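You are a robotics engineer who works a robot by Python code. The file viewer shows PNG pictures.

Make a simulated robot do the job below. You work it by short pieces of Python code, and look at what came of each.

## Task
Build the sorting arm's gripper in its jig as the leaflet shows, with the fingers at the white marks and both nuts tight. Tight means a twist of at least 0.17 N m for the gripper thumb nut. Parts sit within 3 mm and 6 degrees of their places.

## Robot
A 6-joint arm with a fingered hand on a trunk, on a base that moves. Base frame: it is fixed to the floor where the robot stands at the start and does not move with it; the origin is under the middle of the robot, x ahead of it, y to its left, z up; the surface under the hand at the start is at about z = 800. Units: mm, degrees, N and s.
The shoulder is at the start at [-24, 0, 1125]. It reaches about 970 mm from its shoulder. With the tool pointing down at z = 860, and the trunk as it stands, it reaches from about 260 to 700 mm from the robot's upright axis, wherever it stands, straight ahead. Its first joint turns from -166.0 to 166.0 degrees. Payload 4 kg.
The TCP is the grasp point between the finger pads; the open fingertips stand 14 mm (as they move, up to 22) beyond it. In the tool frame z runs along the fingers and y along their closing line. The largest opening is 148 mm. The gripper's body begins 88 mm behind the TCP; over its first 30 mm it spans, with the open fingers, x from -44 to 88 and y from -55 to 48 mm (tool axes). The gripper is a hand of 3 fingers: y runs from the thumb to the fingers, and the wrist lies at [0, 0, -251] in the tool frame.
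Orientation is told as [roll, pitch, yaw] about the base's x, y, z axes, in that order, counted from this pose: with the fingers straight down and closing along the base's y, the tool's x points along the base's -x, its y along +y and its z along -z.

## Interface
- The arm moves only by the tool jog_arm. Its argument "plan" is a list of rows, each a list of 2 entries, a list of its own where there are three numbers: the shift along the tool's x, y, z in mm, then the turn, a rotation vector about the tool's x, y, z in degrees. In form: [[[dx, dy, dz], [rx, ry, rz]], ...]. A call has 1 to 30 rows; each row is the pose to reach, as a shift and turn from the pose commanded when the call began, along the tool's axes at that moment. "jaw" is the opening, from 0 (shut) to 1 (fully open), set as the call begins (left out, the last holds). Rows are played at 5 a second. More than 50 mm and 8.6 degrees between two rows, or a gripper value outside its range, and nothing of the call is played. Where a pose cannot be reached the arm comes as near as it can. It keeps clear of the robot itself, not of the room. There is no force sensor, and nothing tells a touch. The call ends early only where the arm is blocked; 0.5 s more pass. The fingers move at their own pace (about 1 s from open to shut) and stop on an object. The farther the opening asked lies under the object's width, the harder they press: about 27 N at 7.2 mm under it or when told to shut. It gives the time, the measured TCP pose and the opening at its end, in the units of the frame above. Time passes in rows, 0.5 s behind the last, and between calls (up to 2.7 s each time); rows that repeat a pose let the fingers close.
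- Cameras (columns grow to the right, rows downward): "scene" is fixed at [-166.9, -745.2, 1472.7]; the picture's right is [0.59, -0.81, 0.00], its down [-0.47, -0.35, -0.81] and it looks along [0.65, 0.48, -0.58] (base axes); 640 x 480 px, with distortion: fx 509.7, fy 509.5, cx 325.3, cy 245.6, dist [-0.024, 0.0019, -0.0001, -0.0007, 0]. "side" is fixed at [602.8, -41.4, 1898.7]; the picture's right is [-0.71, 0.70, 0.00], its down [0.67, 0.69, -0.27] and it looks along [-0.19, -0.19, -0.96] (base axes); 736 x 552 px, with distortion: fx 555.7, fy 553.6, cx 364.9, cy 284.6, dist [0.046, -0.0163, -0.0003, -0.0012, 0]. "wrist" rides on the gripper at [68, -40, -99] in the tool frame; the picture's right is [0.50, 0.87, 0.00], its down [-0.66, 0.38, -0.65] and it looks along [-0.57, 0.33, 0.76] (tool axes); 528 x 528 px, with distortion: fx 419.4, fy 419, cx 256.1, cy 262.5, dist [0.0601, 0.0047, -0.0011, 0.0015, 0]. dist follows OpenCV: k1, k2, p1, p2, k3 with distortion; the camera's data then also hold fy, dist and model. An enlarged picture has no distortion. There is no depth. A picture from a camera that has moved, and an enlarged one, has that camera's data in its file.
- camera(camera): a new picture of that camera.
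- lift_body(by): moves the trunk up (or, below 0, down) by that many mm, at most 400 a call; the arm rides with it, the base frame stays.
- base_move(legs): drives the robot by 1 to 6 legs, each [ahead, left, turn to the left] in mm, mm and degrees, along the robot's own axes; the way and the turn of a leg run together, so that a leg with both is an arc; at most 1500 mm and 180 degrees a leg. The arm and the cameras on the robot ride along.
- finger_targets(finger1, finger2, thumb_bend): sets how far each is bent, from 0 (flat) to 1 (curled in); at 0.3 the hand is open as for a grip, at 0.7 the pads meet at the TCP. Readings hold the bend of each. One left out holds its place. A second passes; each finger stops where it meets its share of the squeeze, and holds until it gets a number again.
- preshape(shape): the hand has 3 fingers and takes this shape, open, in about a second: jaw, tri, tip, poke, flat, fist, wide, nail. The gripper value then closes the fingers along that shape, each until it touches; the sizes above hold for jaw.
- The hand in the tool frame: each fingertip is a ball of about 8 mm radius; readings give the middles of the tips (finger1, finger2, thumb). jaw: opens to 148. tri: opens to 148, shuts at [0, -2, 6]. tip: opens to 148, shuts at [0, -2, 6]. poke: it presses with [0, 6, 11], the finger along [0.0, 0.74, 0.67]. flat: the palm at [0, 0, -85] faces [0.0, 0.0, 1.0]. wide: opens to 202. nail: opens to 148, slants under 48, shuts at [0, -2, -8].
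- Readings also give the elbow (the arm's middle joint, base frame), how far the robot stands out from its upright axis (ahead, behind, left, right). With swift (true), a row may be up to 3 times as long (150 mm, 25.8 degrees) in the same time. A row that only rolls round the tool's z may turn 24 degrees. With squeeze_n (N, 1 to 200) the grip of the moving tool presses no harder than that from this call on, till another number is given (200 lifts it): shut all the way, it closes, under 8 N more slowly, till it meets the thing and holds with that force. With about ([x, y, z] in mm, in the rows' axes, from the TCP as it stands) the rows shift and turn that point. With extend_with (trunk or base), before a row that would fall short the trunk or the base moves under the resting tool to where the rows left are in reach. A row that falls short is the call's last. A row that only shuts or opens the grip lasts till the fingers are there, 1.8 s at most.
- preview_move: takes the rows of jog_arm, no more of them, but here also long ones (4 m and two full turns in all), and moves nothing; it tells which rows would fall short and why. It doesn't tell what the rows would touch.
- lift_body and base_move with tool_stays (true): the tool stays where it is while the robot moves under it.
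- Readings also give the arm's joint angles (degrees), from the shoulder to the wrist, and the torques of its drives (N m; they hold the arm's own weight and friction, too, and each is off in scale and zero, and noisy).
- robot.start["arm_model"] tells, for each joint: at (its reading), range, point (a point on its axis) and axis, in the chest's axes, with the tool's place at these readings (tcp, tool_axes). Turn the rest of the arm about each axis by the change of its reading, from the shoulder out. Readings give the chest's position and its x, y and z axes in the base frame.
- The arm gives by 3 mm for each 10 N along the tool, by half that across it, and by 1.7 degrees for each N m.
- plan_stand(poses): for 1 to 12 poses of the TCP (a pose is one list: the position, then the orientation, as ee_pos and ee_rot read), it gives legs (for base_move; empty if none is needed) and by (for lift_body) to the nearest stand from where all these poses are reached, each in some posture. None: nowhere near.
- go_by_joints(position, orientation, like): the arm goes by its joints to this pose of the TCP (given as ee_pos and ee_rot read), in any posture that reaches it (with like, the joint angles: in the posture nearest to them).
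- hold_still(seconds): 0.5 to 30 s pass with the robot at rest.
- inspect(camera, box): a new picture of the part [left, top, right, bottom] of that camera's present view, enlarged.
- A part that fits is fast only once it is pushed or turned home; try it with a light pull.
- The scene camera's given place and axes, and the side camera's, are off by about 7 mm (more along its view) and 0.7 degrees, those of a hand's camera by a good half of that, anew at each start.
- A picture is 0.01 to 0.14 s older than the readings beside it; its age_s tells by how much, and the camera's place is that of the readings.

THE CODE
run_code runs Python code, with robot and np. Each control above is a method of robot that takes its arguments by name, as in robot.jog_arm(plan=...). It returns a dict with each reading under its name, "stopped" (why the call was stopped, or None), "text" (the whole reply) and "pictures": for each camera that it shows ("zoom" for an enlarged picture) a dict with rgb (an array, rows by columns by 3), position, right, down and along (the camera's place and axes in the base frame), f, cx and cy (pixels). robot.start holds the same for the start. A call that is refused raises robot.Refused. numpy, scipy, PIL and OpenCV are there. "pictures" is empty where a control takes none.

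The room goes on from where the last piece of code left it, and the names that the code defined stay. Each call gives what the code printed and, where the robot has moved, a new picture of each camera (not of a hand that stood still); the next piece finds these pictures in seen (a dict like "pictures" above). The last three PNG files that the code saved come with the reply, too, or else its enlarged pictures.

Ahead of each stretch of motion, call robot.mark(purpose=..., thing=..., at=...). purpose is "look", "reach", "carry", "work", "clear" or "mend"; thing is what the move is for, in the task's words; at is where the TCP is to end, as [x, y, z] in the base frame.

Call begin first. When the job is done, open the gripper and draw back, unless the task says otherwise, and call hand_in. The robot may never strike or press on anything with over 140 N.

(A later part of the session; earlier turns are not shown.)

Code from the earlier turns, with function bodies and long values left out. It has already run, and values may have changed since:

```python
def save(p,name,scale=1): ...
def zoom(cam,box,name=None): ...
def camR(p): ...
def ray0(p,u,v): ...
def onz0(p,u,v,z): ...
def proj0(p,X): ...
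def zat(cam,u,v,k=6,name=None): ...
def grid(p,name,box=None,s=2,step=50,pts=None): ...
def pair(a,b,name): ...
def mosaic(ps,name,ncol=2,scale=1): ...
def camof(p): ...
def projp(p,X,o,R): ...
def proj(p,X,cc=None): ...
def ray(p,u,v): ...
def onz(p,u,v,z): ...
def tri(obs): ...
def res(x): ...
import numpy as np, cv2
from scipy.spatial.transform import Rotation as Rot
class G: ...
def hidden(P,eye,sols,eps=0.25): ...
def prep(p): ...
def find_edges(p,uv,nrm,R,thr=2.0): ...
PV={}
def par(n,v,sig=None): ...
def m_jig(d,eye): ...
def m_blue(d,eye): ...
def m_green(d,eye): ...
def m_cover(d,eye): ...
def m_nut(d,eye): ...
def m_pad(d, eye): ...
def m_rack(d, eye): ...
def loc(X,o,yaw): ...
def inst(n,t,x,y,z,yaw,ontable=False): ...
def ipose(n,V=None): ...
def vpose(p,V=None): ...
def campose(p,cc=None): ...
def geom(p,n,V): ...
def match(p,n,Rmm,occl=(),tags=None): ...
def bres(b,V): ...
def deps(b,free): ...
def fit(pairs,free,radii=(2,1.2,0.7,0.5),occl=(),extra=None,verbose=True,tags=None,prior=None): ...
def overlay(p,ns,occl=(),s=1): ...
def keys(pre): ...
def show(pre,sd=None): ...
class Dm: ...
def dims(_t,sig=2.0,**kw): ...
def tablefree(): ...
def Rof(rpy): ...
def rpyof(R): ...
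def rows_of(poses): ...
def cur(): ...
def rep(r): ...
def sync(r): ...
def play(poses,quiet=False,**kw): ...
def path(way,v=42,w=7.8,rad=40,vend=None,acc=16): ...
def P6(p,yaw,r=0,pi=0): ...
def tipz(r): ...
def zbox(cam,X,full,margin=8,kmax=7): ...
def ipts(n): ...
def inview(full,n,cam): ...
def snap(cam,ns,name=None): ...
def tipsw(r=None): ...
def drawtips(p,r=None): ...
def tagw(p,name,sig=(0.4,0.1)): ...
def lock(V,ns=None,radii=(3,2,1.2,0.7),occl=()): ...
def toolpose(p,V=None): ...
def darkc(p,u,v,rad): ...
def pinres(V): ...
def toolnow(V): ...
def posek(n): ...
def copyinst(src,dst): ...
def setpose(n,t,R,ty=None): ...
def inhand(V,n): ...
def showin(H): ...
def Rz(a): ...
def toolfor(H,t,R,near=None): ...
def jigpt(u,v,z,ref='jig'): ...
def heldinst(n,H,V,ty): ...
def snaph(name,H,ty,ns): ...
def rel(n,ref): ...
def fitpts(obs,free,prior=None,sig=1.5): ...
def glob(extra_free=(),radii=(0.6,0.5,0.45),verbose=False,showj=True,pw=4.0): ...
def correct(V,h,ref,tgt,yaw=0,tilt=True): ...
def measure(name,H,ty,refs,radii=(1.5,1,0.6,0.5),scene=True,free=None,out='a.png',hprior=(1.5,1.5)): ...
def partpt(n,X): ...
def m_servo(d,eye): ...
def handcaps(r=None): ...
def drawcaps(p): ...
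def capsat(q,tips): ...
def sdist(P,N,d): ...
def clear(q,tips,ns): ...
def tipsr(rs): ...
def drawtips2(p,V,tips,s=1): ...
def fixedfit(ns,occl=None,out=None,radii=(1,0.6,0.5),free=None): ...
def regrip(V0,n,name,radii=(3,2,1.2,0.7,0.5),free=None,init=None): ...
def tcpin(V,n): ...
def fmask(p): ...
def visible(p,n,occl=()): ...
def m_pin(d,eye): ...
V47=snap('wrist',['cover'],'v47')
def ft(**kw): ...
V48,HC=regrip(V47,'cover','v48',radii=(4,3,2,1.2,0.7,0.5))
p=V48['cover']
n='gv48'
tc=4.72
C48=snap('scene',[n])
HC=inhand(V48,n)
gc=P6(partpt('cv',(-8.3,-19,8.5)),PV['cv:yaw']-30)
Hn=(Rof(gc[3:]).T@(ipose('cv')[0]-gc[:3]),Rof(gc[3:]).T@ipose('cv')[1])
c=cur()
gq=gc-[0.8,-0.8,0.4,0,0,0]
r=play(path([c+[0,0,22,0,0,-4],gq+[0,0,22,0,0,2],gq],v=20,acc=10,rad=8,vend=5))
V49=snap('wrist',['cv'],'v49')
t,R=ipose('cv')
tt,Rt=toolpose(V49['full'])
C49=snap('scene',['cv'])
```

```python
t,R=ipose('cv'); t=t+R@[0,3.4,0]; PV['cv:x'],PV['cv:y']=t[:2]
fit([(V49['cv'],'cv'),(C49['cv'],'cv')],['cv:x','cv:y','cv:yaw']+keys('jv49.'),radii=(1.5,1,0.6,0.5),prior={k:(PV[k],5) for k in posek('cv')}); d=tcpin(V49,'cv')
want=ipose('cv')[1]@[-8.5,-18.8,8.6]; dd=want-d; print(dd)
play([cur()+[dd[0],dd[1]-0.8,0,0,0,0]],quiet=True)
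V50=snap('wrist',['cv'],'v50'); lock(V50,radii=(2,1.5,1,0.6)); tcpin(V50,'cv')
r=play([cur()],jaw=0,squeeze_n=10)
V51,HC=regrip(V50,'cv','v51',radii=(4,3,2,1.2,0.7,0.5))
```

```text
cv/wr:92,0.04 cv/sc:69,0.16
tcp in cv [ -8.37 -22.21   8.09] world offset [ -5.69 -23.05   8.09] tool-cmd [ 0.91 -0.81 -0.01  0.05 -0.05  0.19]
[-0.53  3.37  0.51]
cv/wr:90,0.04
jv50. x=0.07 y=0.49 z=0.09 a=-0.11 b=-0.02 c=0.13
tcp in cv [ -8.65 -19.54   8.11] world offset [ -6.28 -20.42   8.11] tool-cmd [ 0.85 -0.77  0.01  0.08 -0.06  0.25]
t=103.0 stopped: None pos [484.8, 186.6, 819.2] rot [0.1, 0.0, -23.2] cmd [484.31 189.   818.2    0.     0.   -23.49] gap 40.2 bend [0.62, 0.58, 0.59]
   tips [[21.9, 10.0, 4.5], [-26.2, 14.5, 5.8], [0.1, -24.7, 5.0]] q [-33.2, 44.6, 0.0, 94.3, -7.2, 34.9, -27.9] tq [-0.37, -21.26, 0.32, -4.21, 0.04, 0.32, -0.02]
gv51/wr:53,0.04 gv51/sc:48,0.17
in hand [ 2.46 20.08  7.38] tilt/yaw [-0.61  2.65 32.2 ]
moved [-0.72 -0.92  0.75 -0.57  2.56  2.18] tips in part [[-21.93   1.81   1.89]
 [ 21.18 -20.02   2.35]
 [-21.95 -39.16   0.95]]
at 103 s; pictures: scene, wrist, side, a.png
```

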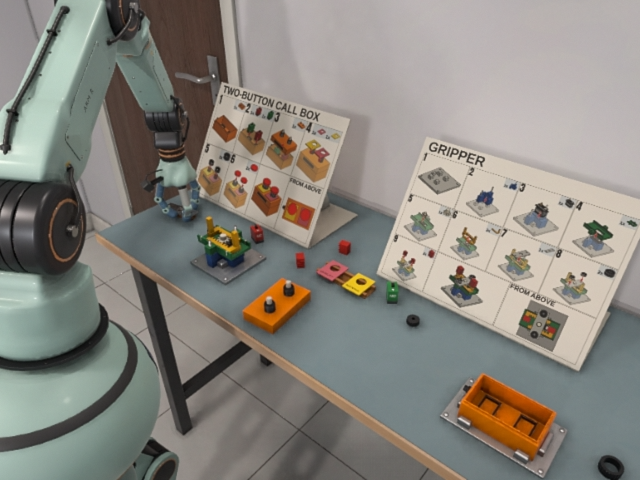

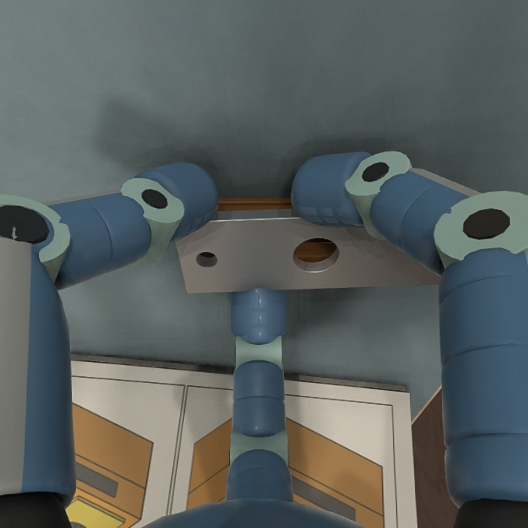

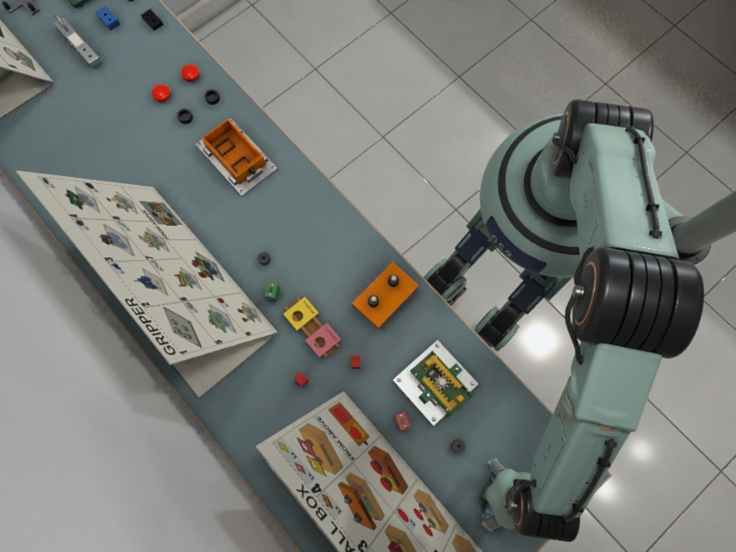

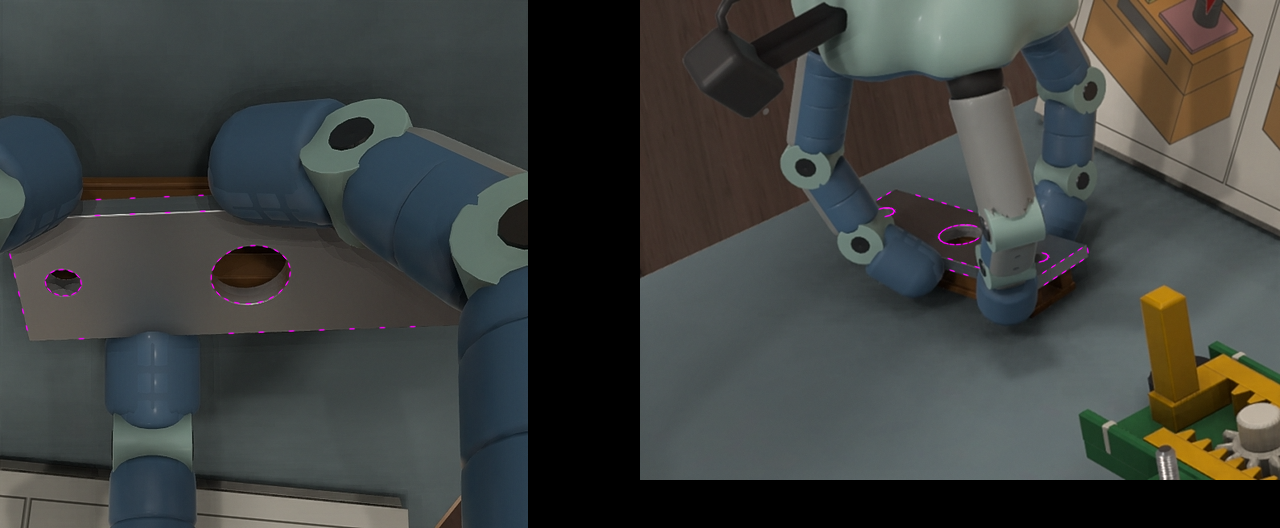

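```python
robot.mark(purpose='carry',thing='cover plate',at=[405,-16,874])
c=cur()
r=play([c+[0,0,d,0,0,0] for d in (5,14,26,40)])
V52,HC=measure('v52',HC,'cover',['n2'],radii=(3,2,1.5,1,0.6,0.4),hprior=(2,4))
print('tips in part',(np.array(r['fingertips'])-HC[0])@HC[1])
for zb in (68,62,58.5):
    q=toolfor(HC,partpt('B',(0,0,zb)),Rz(PV['B:yaw']),near=-120); print(zb,q,clear(q,r['fingertips'],['RA','RB']).ravel(),clear(q,r['fingertips'],['G','B']).ravel())
```

```text
t=104.4 stopped: None pos [484.2, 187.6, 858.9] rot [0.1, 0.0, -23.2] cmd [484.31 189.   858.2    0.     0.   -23.49] gap 37.0 bend [0.65, 0.58, 0.61]
   tips [[18.3, 5.9, 3.0], [-26.2, 14.5, 5.8], [0.3, -22.2, 3.4]] q [-33.5, 40.0, 0.0, 95.0, -6.6, 38.7, -28.2] tq [-0.57, -21.27, 0.15, -4.6, 0.06, 0.28, -0.04]
hv52/wr:50,0.04 hv52/sc:41,0.10
jv52. x=0.12 y=0.01 z=0.15 a=0.02 b=-0.00 c=-0.03
in hand [ 1.97 20.03  7.89] tilt/yaw [-1.73  2.68 31.83]
tool-cmd [-0.47 -0.9   0.8   0.13  0.03  0.12] rel to n2 [ 11.28 129.21  52.18  -1.61   2.64   8.47]
tips in part [[-21.53  -3.51   3.78]
 [ 20.9  -19.64   2.48]
 [-21.04 -36.85   2.39]]
68 [ 405.56  -14.47  881.99    2.89   -1.36 -125.19] [-2.62 -1.66 22.68  3.98  4.78 23.63 15.71 33.08 54.23] [21.57 25.8  46.86 12.22 24.88 55.44 10.37 25.71 53.74]
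62 [ 405.56  -14.47  875.99    2.89   -1.36 -125.19] [-2.63 -1.67 18.39  3.96  4.76 18.45 10.86 28.15 52.24] [16.76 20.31 42.04  6.38 18.92 49.44  8.46 22.12 49.66]
58.5 [ 405.56  -14.47  872.49    2.89   -1.36 -125.19] [-2.64 -1.68 16.12  2.07  4.76 15.58  8.34 25.43 51.3 ] [13.26 17.21 39.35  3.05 15.46 45.95  5.79 20.37 47.43]
at 104 s; pictures: scene, wrist, side, a.png
```

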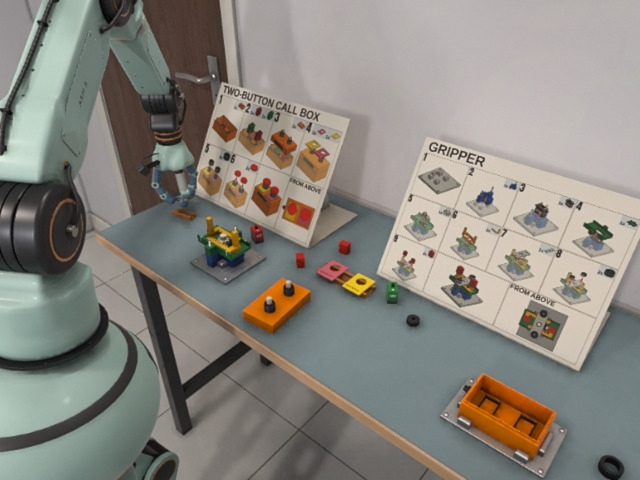

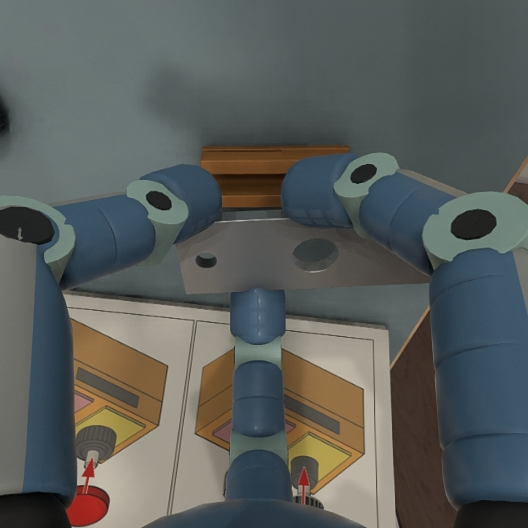

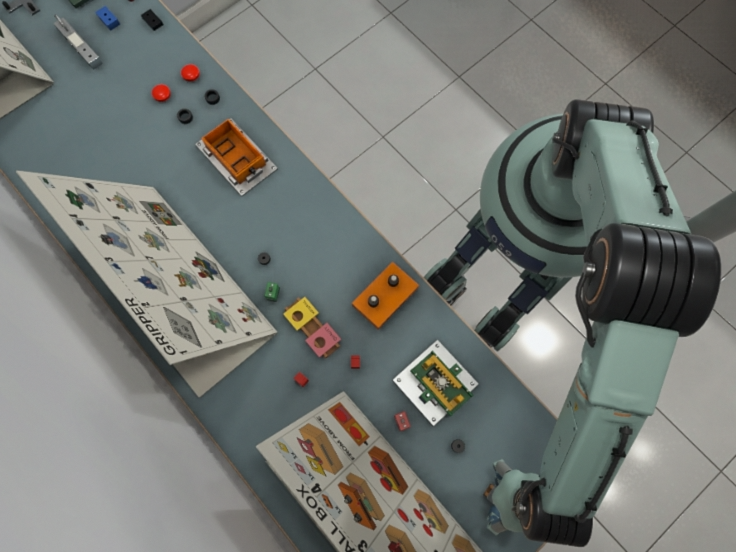

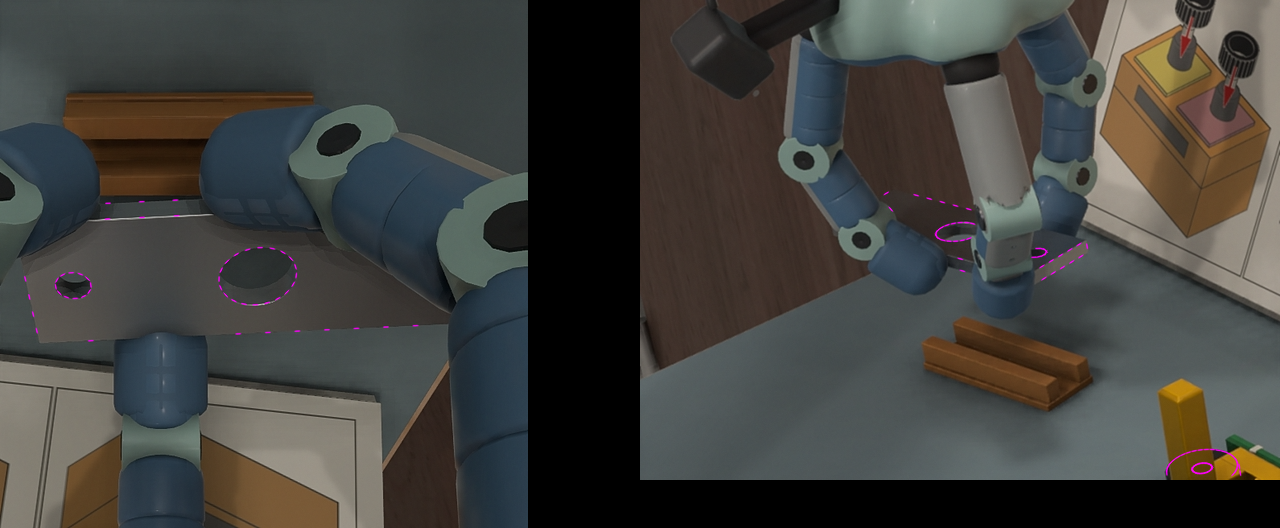

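```python
q=toolfor(HC,partpt('B',(4.5,0,70)),Rz(PV['B:yaw']),near=-120); print(q,clear(q,r['fingertips'],['RA','RB']).ravel())
qh=q+[0,0,33,0,0,0]
c=cur()
r=play(path([P6((c[0]-5,c[1]-15,915),c[5]-10),np.r_[q[0]+3,q[1]+20,930,q[3:]+[0,0,4]],qh],rad=30,w=8.3,vend=8))
V53,HC=measure('v53',HC,'cover',['G','B','RA','RB','P'],radii=(3,2,1.5,1,0.6,0.4),hprior=(2,4))
print('tips in part',(np.array(r['fingertips'])-HC[0])@HC[1],rel('hv53','B'))
for du in (0,4.5):
    q=toolfor(HC,partpt('B',(du,0,68)),Rz(PV['B:yaw']),near=-120); print(du,q,clear(q,r['fingertips'],['RA','RB']).ravel(),clear(q,r['fingertips'],['G','B']).ravel())
```

```text
[ 405.3   -18.96  883.99    2.89   -1.36 -125.19] [ 1.28  2.08 24.61  3.7   4.8  25.85 17.41 34.4  54.98]
t=108.0 stopped: None pos [405.8, -21.2, 917.1] rot [3.0, -1.4, -125.2] cmd [ 405.3   -18.96  916.99    2.89   -1.36 -125.19] gap 37.1 bend [0.66, 0.58, 0.61]
   tips [[18.5, 6.4, 3.0], [-27.4, 13.6, 6.6], [0.3, -22.2, 3.4]] q [-16.0, 16.3, 0.0, 128.1, -11.3, 28.0, 61.0] tq [0.58, -13.65, 0.05, -3.98, 0.06, 0.26, -0.03]
G/wr:108,0.11 B/wr:33,0.07 RA/wr:92,0.04 RB/wr:57,0.04 P/wr:219,0.07 hv53/wr:51,0.07 hv53/sc:63,0.09
jv53. x=-0.25 y=1.37 z=0.30 a=0.14 b=-0.07 c=0.09
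in hand [ 1.63 19.98  7.1 ] tilt/yaw [-0.55  3.89 31.28]
tool-cmd [ 1.02 -1.57 -0.92  0.03  0.04 -0.06] rel to G [ 6.24  1.08 69.84  1.25  1.24 -0.09]
tips in part [[-21.69  -2.87   2.61]
 [ 21.42 -20.54   1.76]
 [-20.96 -36.76   1.93]] [  6.25   0.85 102.87   1.25   1.24  -0.58]
0 [ 405.86  -14.3   881.38    2.49   -3.04 -124.65] [-2.66 -1.49 21.87  4.43  5.23 23.6  15.26 32.55 53.46] [21.16 24.04 45.78 11.41 24.54 56.37 10.13 25.47 53.43]
4.5 [ 405.61  -18.79  881.38    2.49   -3.04 -124.65] [ 1.2   2.   22.04  4.26  5.16 23.96 15.25 32.54 53.42] [21.18 24.03 43.39 11.42 24.55 56.37  6.17 22.41 51.2 ]
at 108 s; pictures: scene, wrist, side, a.png
```

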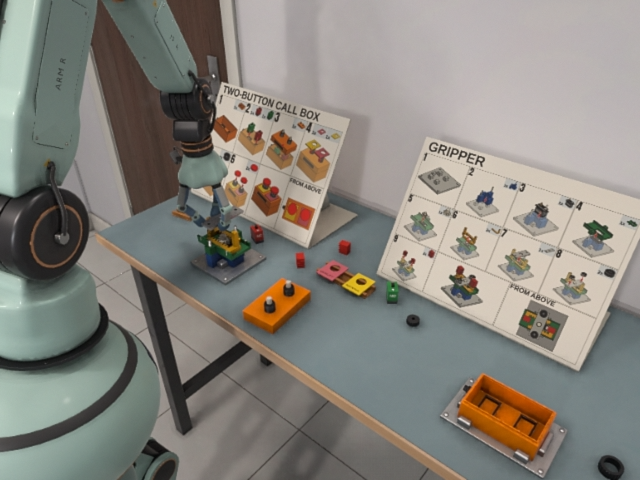

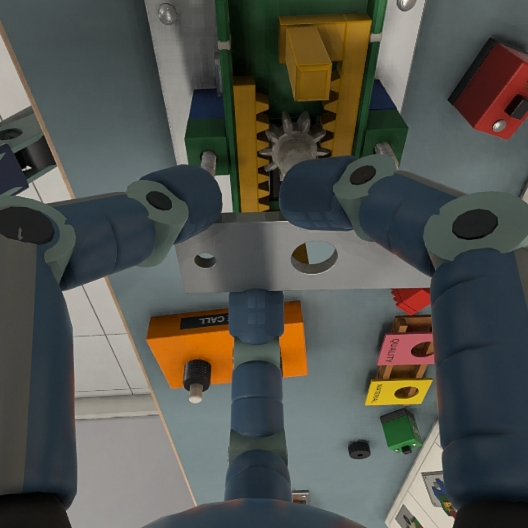

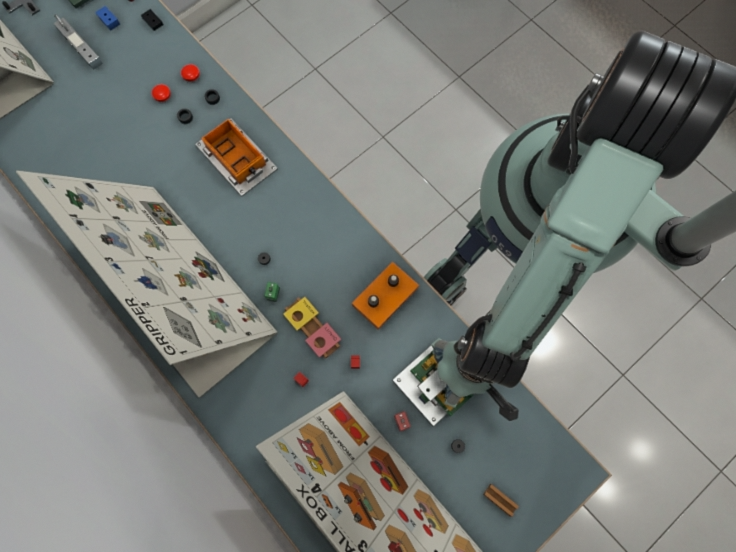

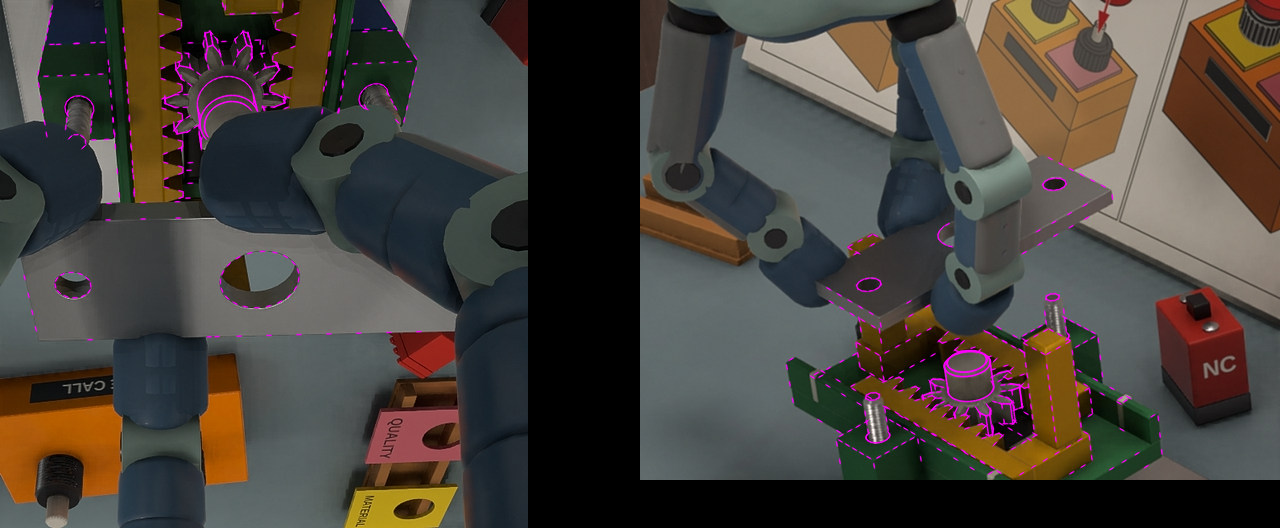

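```python
q=correct(V53,'hv53','B',(4.8,0,68.3)); print(q-cur())
c=cur()
r=play([c+(q-c)*[.7,.7,.15,.7,.7,.7],c+(q-c)*[1,1,.45,1,1,1],c+(q-c)*[1,1,.8,1,1,1],q])
V54,HC=measure('v54',HC,'cover',['B','G','RA','RB','P'],radii=(2,1.5,1,0.6,0.4),hprior=(2,3))
p=tagw(zoom('wrist',[230,80,430,280]),'v54'); p['occl']=['hv54']; p['caps']=V54['full']['caps']; save(overlay(p,['RA']),'b.png',1.5)
```

```text
[ -0.73   1.45 -34.38  -0.42  -1.71   0.61]
t=109.2 stopped: None pos [404.2, -19.2, 883.4] rot [2.3, -3.2, -124.6] cmd [ 404.56  -17.52  882.61    2.47   -3.07 -124.58] gap 36.9 bend [0.66, 0.58, 0.61]
   tips [[17.7, 5.5, 3.3], [-26.0, 15.2, 6.2], [0.3, -22.2, 3.4]] q [-16.5, 21.7, 0.0, 127.3, -13.9, 25.3, 63.6] tq [-0.04, -14.81, 0.39, -3.12, -0.12, 0.15, 0.05]
B/wr:18,0.04 G/wr:67,0.10 RA/wr:72,0.05 RB/wr:60,0.07 P/wr:24,0.08 hv54/wr:51,0.07 hv54/sc:59,0.12
jv54. x=0.19 y=0.67 z=-0.03 a=0.06 b=0.00 c=0.08
in hand [ 2.18 19.94  7.4 ] tilt/yaw [-0.76  3.74 32.57]
tool-cmd [ 0.08 -1.29  0.1  -0.18  0.09  0.08] rel to B [ 4.05 -0.7  68.93 -0.45 -0.01  1.42]
at 109 s; pictures: scene, wrist, side, a.png, b.png
```

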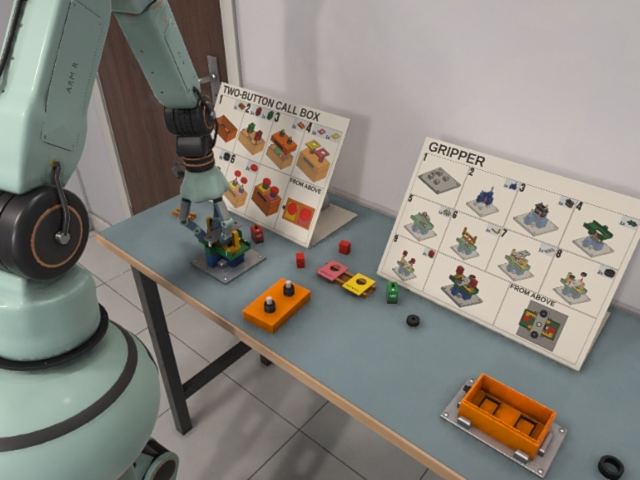

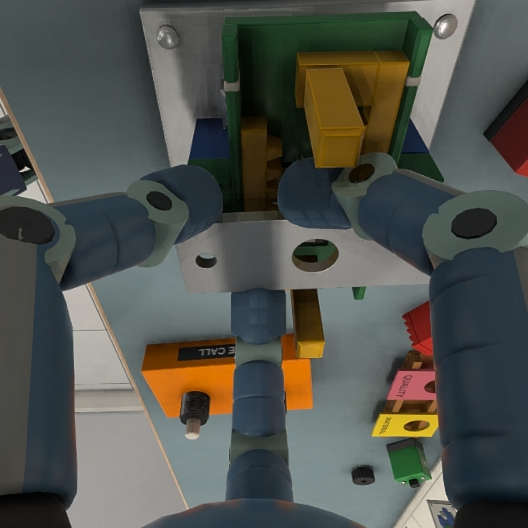

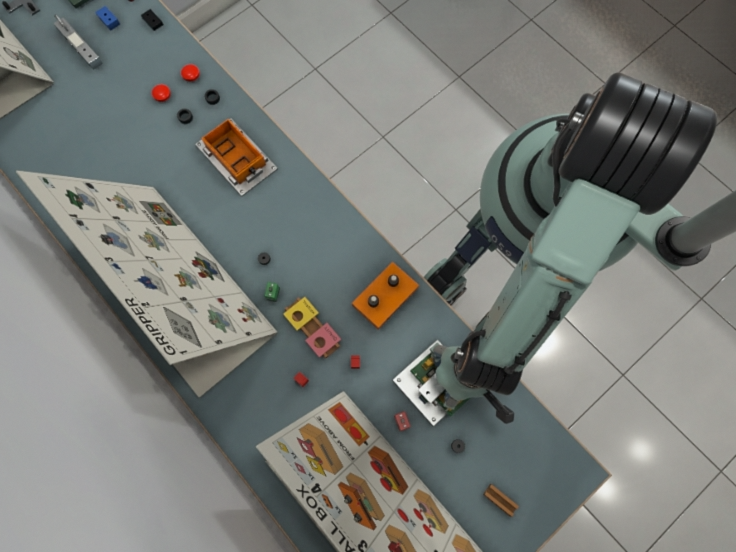

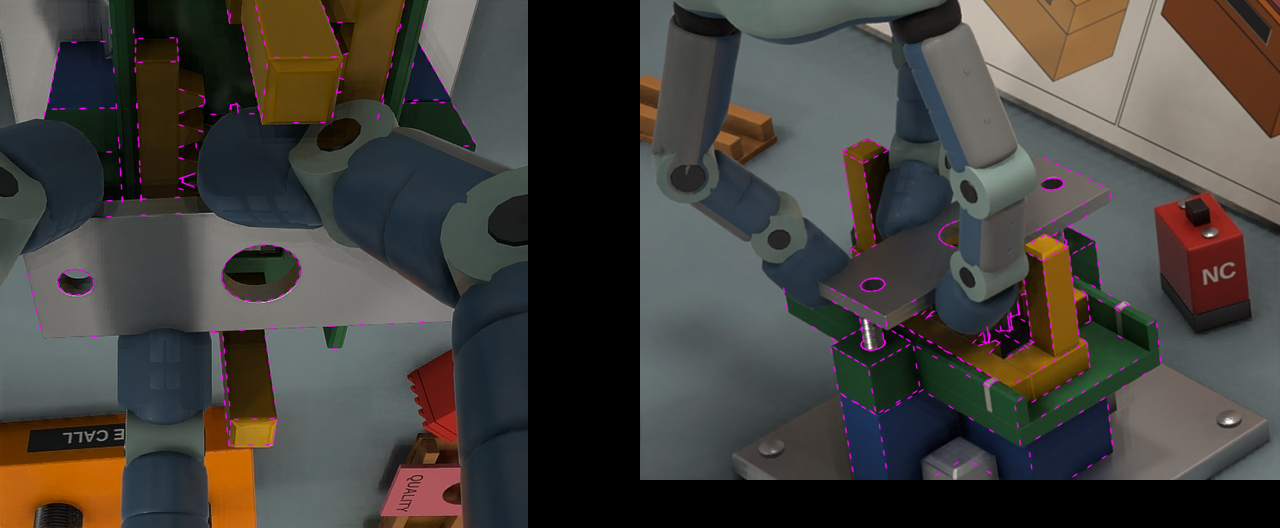

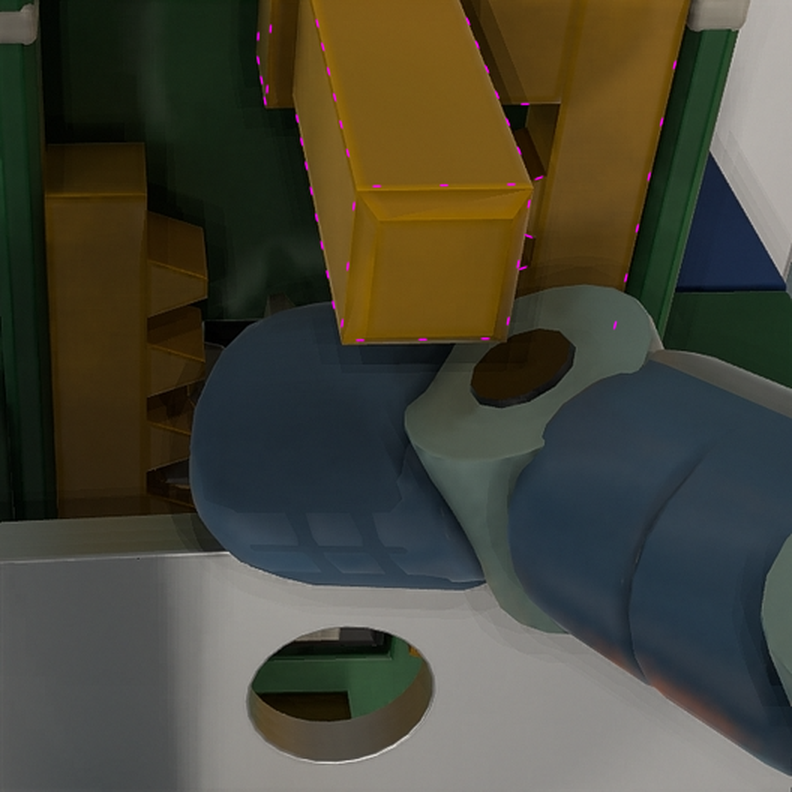

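```python
q=correct(V54,'hv54','B',(0.9,0,67.2)); print(q-cur())
c=cur()
r=play([c+(q-c)*.4,c+(q-c)*.75,q])
V55,HC=measure('v55',HC,'cover',['B','G','RB','P'],radii=(2,1.5,1,0.6,0.4),hprior=(2,3))
def checkpart(V,n,occl,free=None):
    p=tagw(zbox('wrist',ipts(n),V['full']),V['full']['jit'][1:-1]); p['caps']=V['full']['caps']; p['occl']=occl
    C=snap('scene',[n]); C[n]['occl']=occl
    fit([(p,n),(C[n],n)],[n+':'+k for k in free] if free else posek(n),radii=(2,1.2,0.7,0.5),prior={k:(PV[k],3) for k in posek(n)}); print(n,'in G',rel(n,'G')); return p,C[n]
checkpart(V55,'RA',['hv55','G','RB','P']);
```

```text
[ 1.08  3.54 -1.87  0.37  0.25 -1.44]
t=110.3 stopped: None pos [406.0, -15.3, 881.4] rot [2.9, -2.8, -125.9] cmd [ 405.65  -13.98  880.74    2.84   -2.83 -126.02] gap 36.7 bend [0.66, 0.58, 0.61]
   tips [[18.6, 6.3, 3.1], [-26.8, 14.0, 6.1], [0.3, -22.2, 3.4]] q [-17.1, 22.0, 0.0, 127.3, -15.0, 24.7, 66.7] tq [0.11, -15.69, 0.41, -3.08, 0.0, 0.33, 0.04]
B/wr:17,0.02 G/wr:58,0.10 RB/wr:63,0.05 P/wr:15,0.10 hv55/wr:51,0.04 hv55/sc:60,0.10
jv55. x=-0.17 y=0.64 z=-0.01 a=0.08 b=0.04 c=0.10
in hand [ 1.53 19.95  7.43] tilt/yaw [-0.86  4.   31.31]
tool-cmd [ 0.11 -1.14 -0.06  0.    0.08  0.07] rel to B [ 1.31 -0.3  67.11  0.14  0.17 -1.26]
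RA/wr:68,0.04 RA/sc:37,0.12
RA in G [-41.38   0.19   7.1    0.01   0.32   0.04]
at 110 s; pictures: scene, wrist, side, a.png
```

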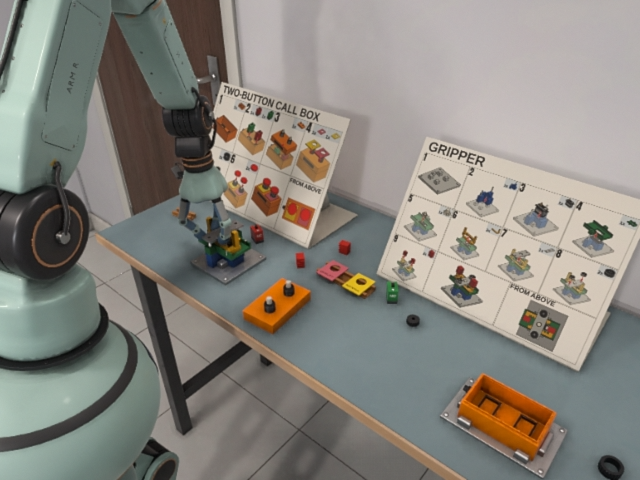

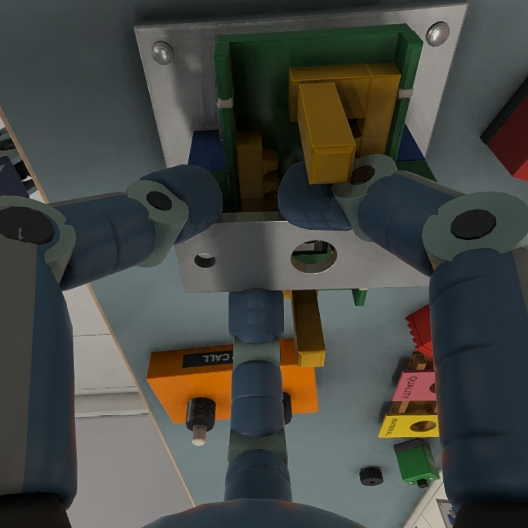

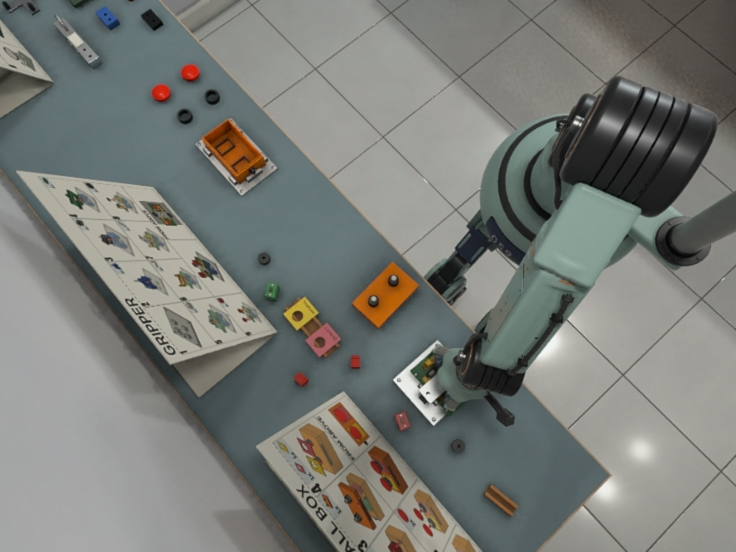

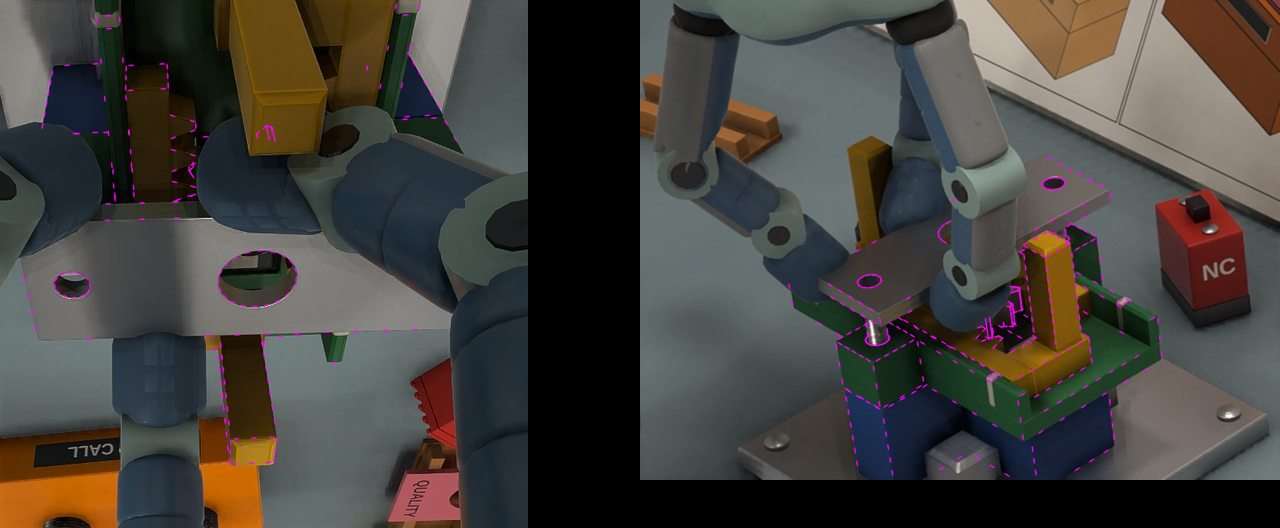

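```python
Hm_=((inhand(V55,'hv55')[0]*2+inhand(V54,'hv54')[0])/3, Rot.from_matrix([inhand(V55,'hv55')[1],inhand(V55,'hv55')[1],inhand(V54,'hv54')[1]]).mean().as_matrix())
q=cur()+toolfor(Hm_,partpt('B',(0,0,66.2)),Rz(PV['B:yaw']))-toolnow(V55); print(q-cur())
r=play([q])
V56,HC=measure('v56',HC,'cover',['B','G','RB','P'],radii=(2,1.5,1,0.6,0.4),hprior=(2,3))
checkpart(V56,'RA',['hv56','G','RB','P']);
def holes(h):
    t,R=ipose(h); tb,Rb=ipose('B'); return [(Rb.T@(t+R@[0,s*36,0]-tb)-[0,s*36,0]).round(2) for s in (1,-1)]
print(holes('hv56'))
```

```text
[ 0.11  0.87 -0.87 -0.08 -0.14  0.84]
t=110.7 stopped: None pos [405.6, -13.8, 881.6] rot [2.7, -3.0, -125.4] cmd [ 405.76  -13.11  879.87    2.76   -2.97 -125.18] gap 36.8 bend [0.66, 0.58, 0.61]
   tips [[18.6, 6.3, 3.1], [-26.8, 14.0, 6.1], [0.3, -22.2, 3.4]] q [-17.3, 22.2, 0.0, 127.2, -15.2, 24.6, 66.2] tq [0.13, -14.89, 0.07, -3.37, -0.12, 0.14, 0.06]
B/wr:15,0.05 G/wr:58,0.14 RB/wr:63,0.07 P/wr:12,0.07 hv56/wr:51,0.05 hv56/sc:61,0.12
jv56. x=-0.32 y=0.90 z=0.76 a=0.04 b=-0.07 c=0.00
in hand [ 1.4  19.95  7.43] tilt/yaw [-0.81  3.99 31.25]
tool-cmd [ 0.06 -0.67 -0.25 -0.01  0.23 -0.13] rel to B [-0.13 -0.28 66.02  0.12  0.22 -0.68]
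RA/wr:63,0.04 RA/sc:34,0.14
RA in G [-41.45   0.14   7.1    0.02   0.35   0.04]
[array([ 0.3 , -0.28, 66.09]), array([-0.55, -0.27, 65.94])]
at 111 s; pictures: scene, wrist, side, a.png
```

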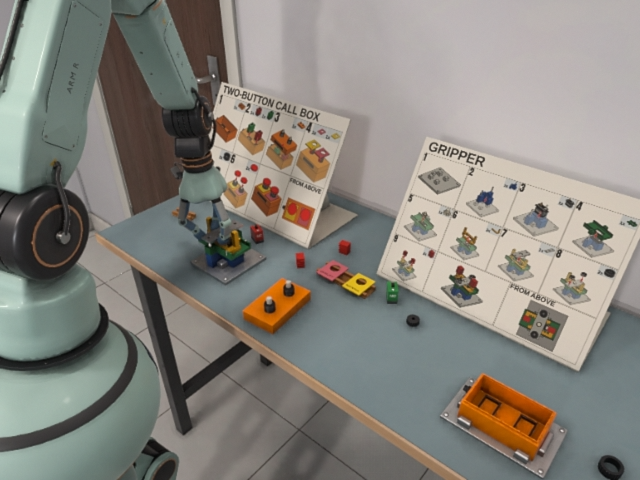

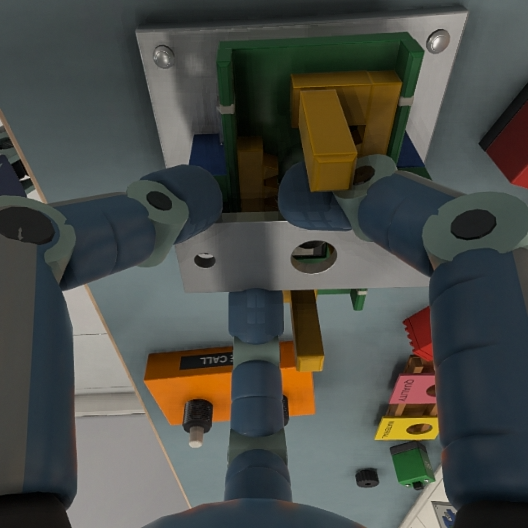

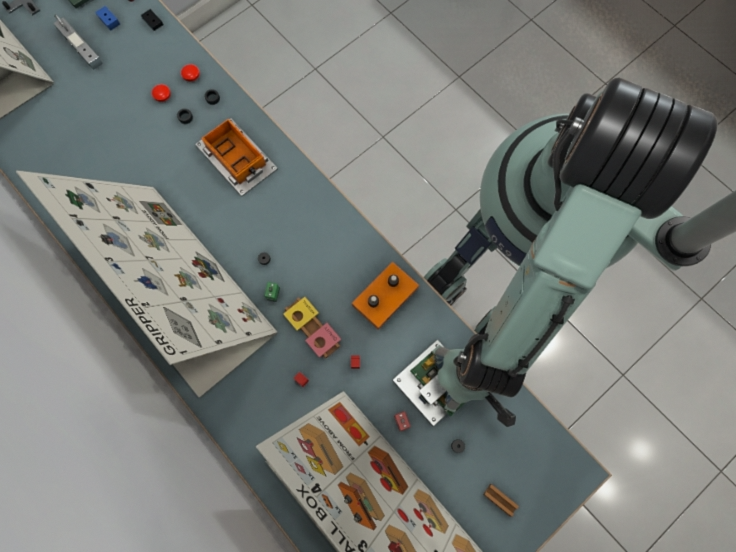

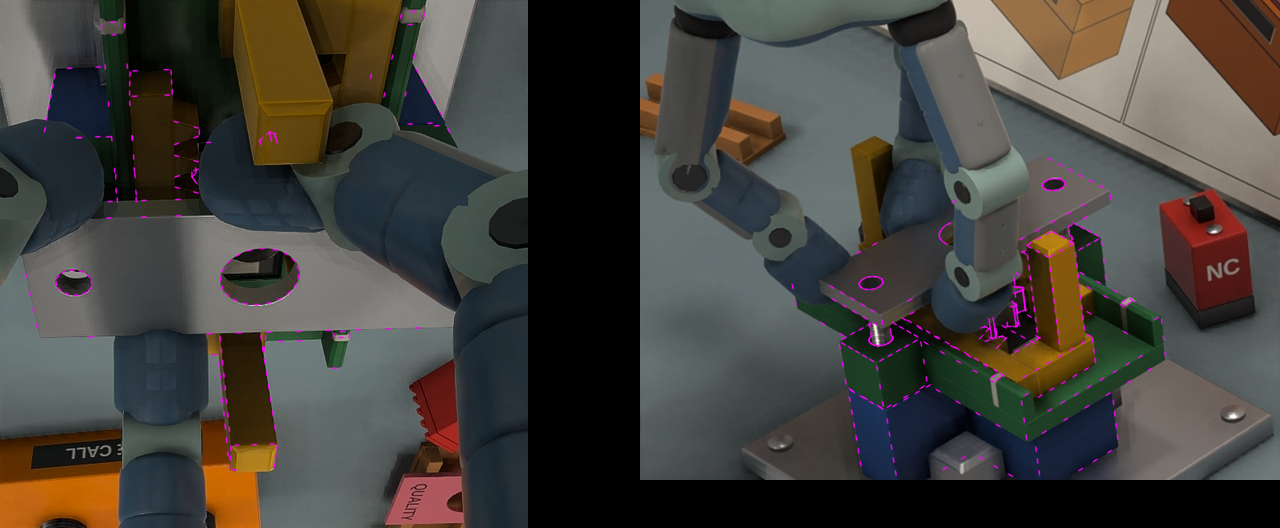

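```python
c=cur()+[0.4,0.1,0,0,0,0.2]
r=play([c+[0,0,-d,0,0,0] for d in (1,2.5,4.5,6.5,8.5)])
V57,HC=measure('v57',HC,'cover',['B','G','RB'],radii=(2,1.5,1,0.6,0.4),hprior=(2,3))
checkpart(V57,'RA',['hv57','G','RB','P']); print(holes('hv57'))
```

```text
t=112.1 stopped: None pos [406.3, -13.7, 871.3] rot [2.7, -3.0, -125.3] cmd [ 406.16  -13.01  871.37    2.76   -2.97 -124.98] gap 36.9 bend [0.66, 0.58, 0.61]
   tips [[18.2, 5.5, 2.8], [-26.8, 14.0, 6.1], [0.3, -22.2, 3.4]] q [-17.1, 23.5, 0.0, 127.2, -15.9, 23.4, 66.8] tq [0.34, -15.9, 0.49, -3.03, -0.11, 0.24, 0.03]
B/wr:15,0.04 G/wr:52,0.08 RB/wr:63,0.06 hv57/wr:48,0.05 hv57/sc:53,0.11
jv57. x=0.47 y=0.73 z=0.80 a=0.09 b=0.00 c=0.11
in hand [ 1.46 20.01  7.04] tilt/yaw [-0.24  4.18 31.36]
tool-cmd [ 0.18 -1.21 -0.38  0.08  0.16 -0.12] rel to B [ 0.18  0.38 57.8   0.72  0.31 -0.35]
RA/wr:60,0.04 RA/sc:42,0.17
RA in G [-41.48   0.15   6.93  -0.02   0.34  -0.01]
[array([ 0.4 ,  0.38, 58.25]), array([-0.04,  0.39, 57.35])]
at 112 s; pictures: scene, wrist, side, a.png
```

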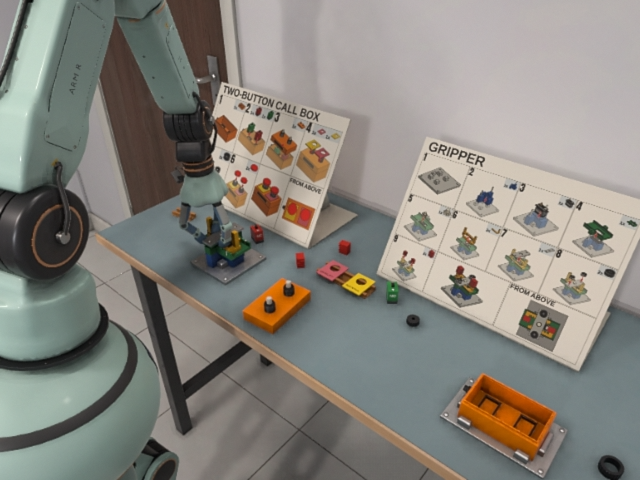

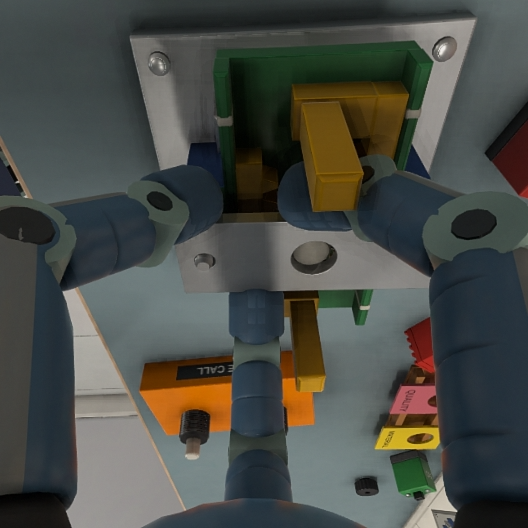

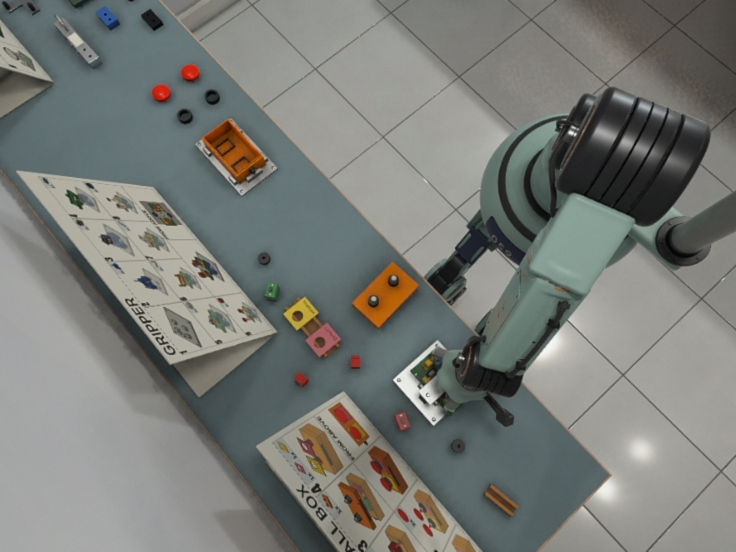

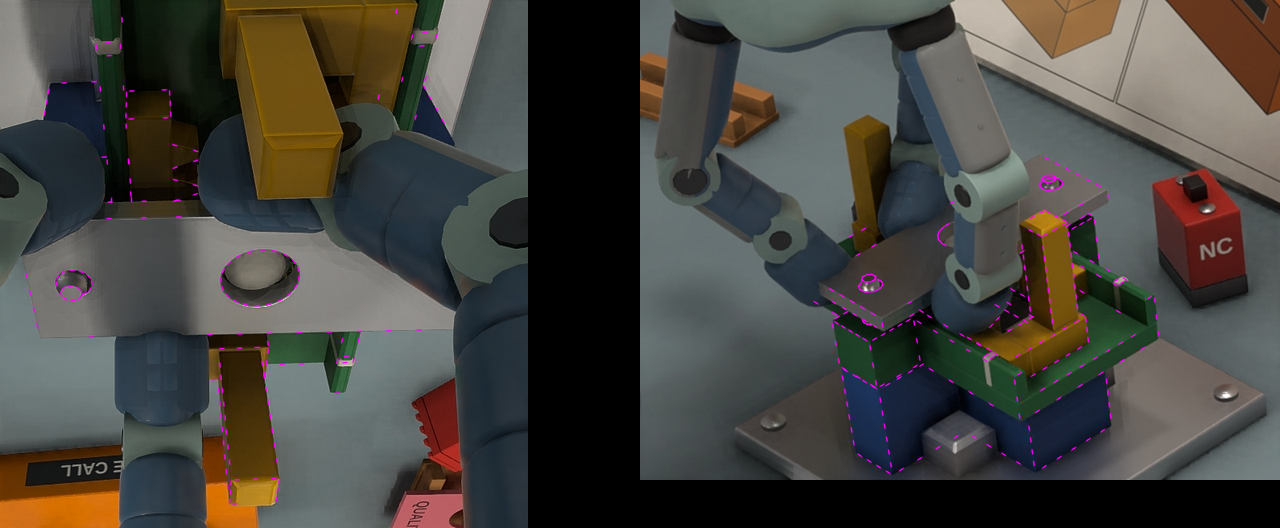

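```python
robot.mark(purpose='clear',thing='cover plate',at=[406,-13,915])
c=cur()
r=play([c,c+[0,0,1,0,0,0]],jaw=0.39)
inst('C','cover',*partpt('B',(0,0,50.2)),PV['B:yaw'])
V58=snap('wrist',['G','RA','RB','C'],'v58'); ALL=['B','G','P','RB','RA','S','C']
for p in V58.values(): p['occl']=ALL
fit([(V58[n],n) for n in ('G','RB')],keys('jv58.'),radii=(1.5,1,0.6))
p,pc=checkpart(V58,'C',ALL); checkpart(V58,'RA',ALL)
mosaic([overlay(p,'C'),overlay(pc,'C')],'a.png')
```

```text
t=113.6 stopped: None pos [406.0, -15.7, 871.6] rot [2.9, -2.8, -125.2] cmd [ 406.16  -13.01  872.37    2.76   -2.97 -124.98] gap 57.3 bend [0.56, 0.54, 0.55]
   tips [[30.4, 17.1, 5.5], [-32.4, 19.3, 6.1], [-0.2, -36.3, 5.9]] q [-17.2, 23.3, 0.0, 127.4, -15.8, 23.3, 66.7] tq [0.47, -15.27, 0.15, -3.49, -0.11, -0.05, 0.07]
G/wr:54,0.12 RB/wr:69,0.10
C/wr:55,0.08 C/sc:52,0.12
C in G [-0.06  0.57 17.64  0.01 -0.66  0.14]
RA/wr:53,0.04 RA/sc:51,0.15
RA in G [-41.33   0.85   6.12  -0.01  -1.04  -0.03]
at 114 s; pictures: scene, wrist, side, a.png
```

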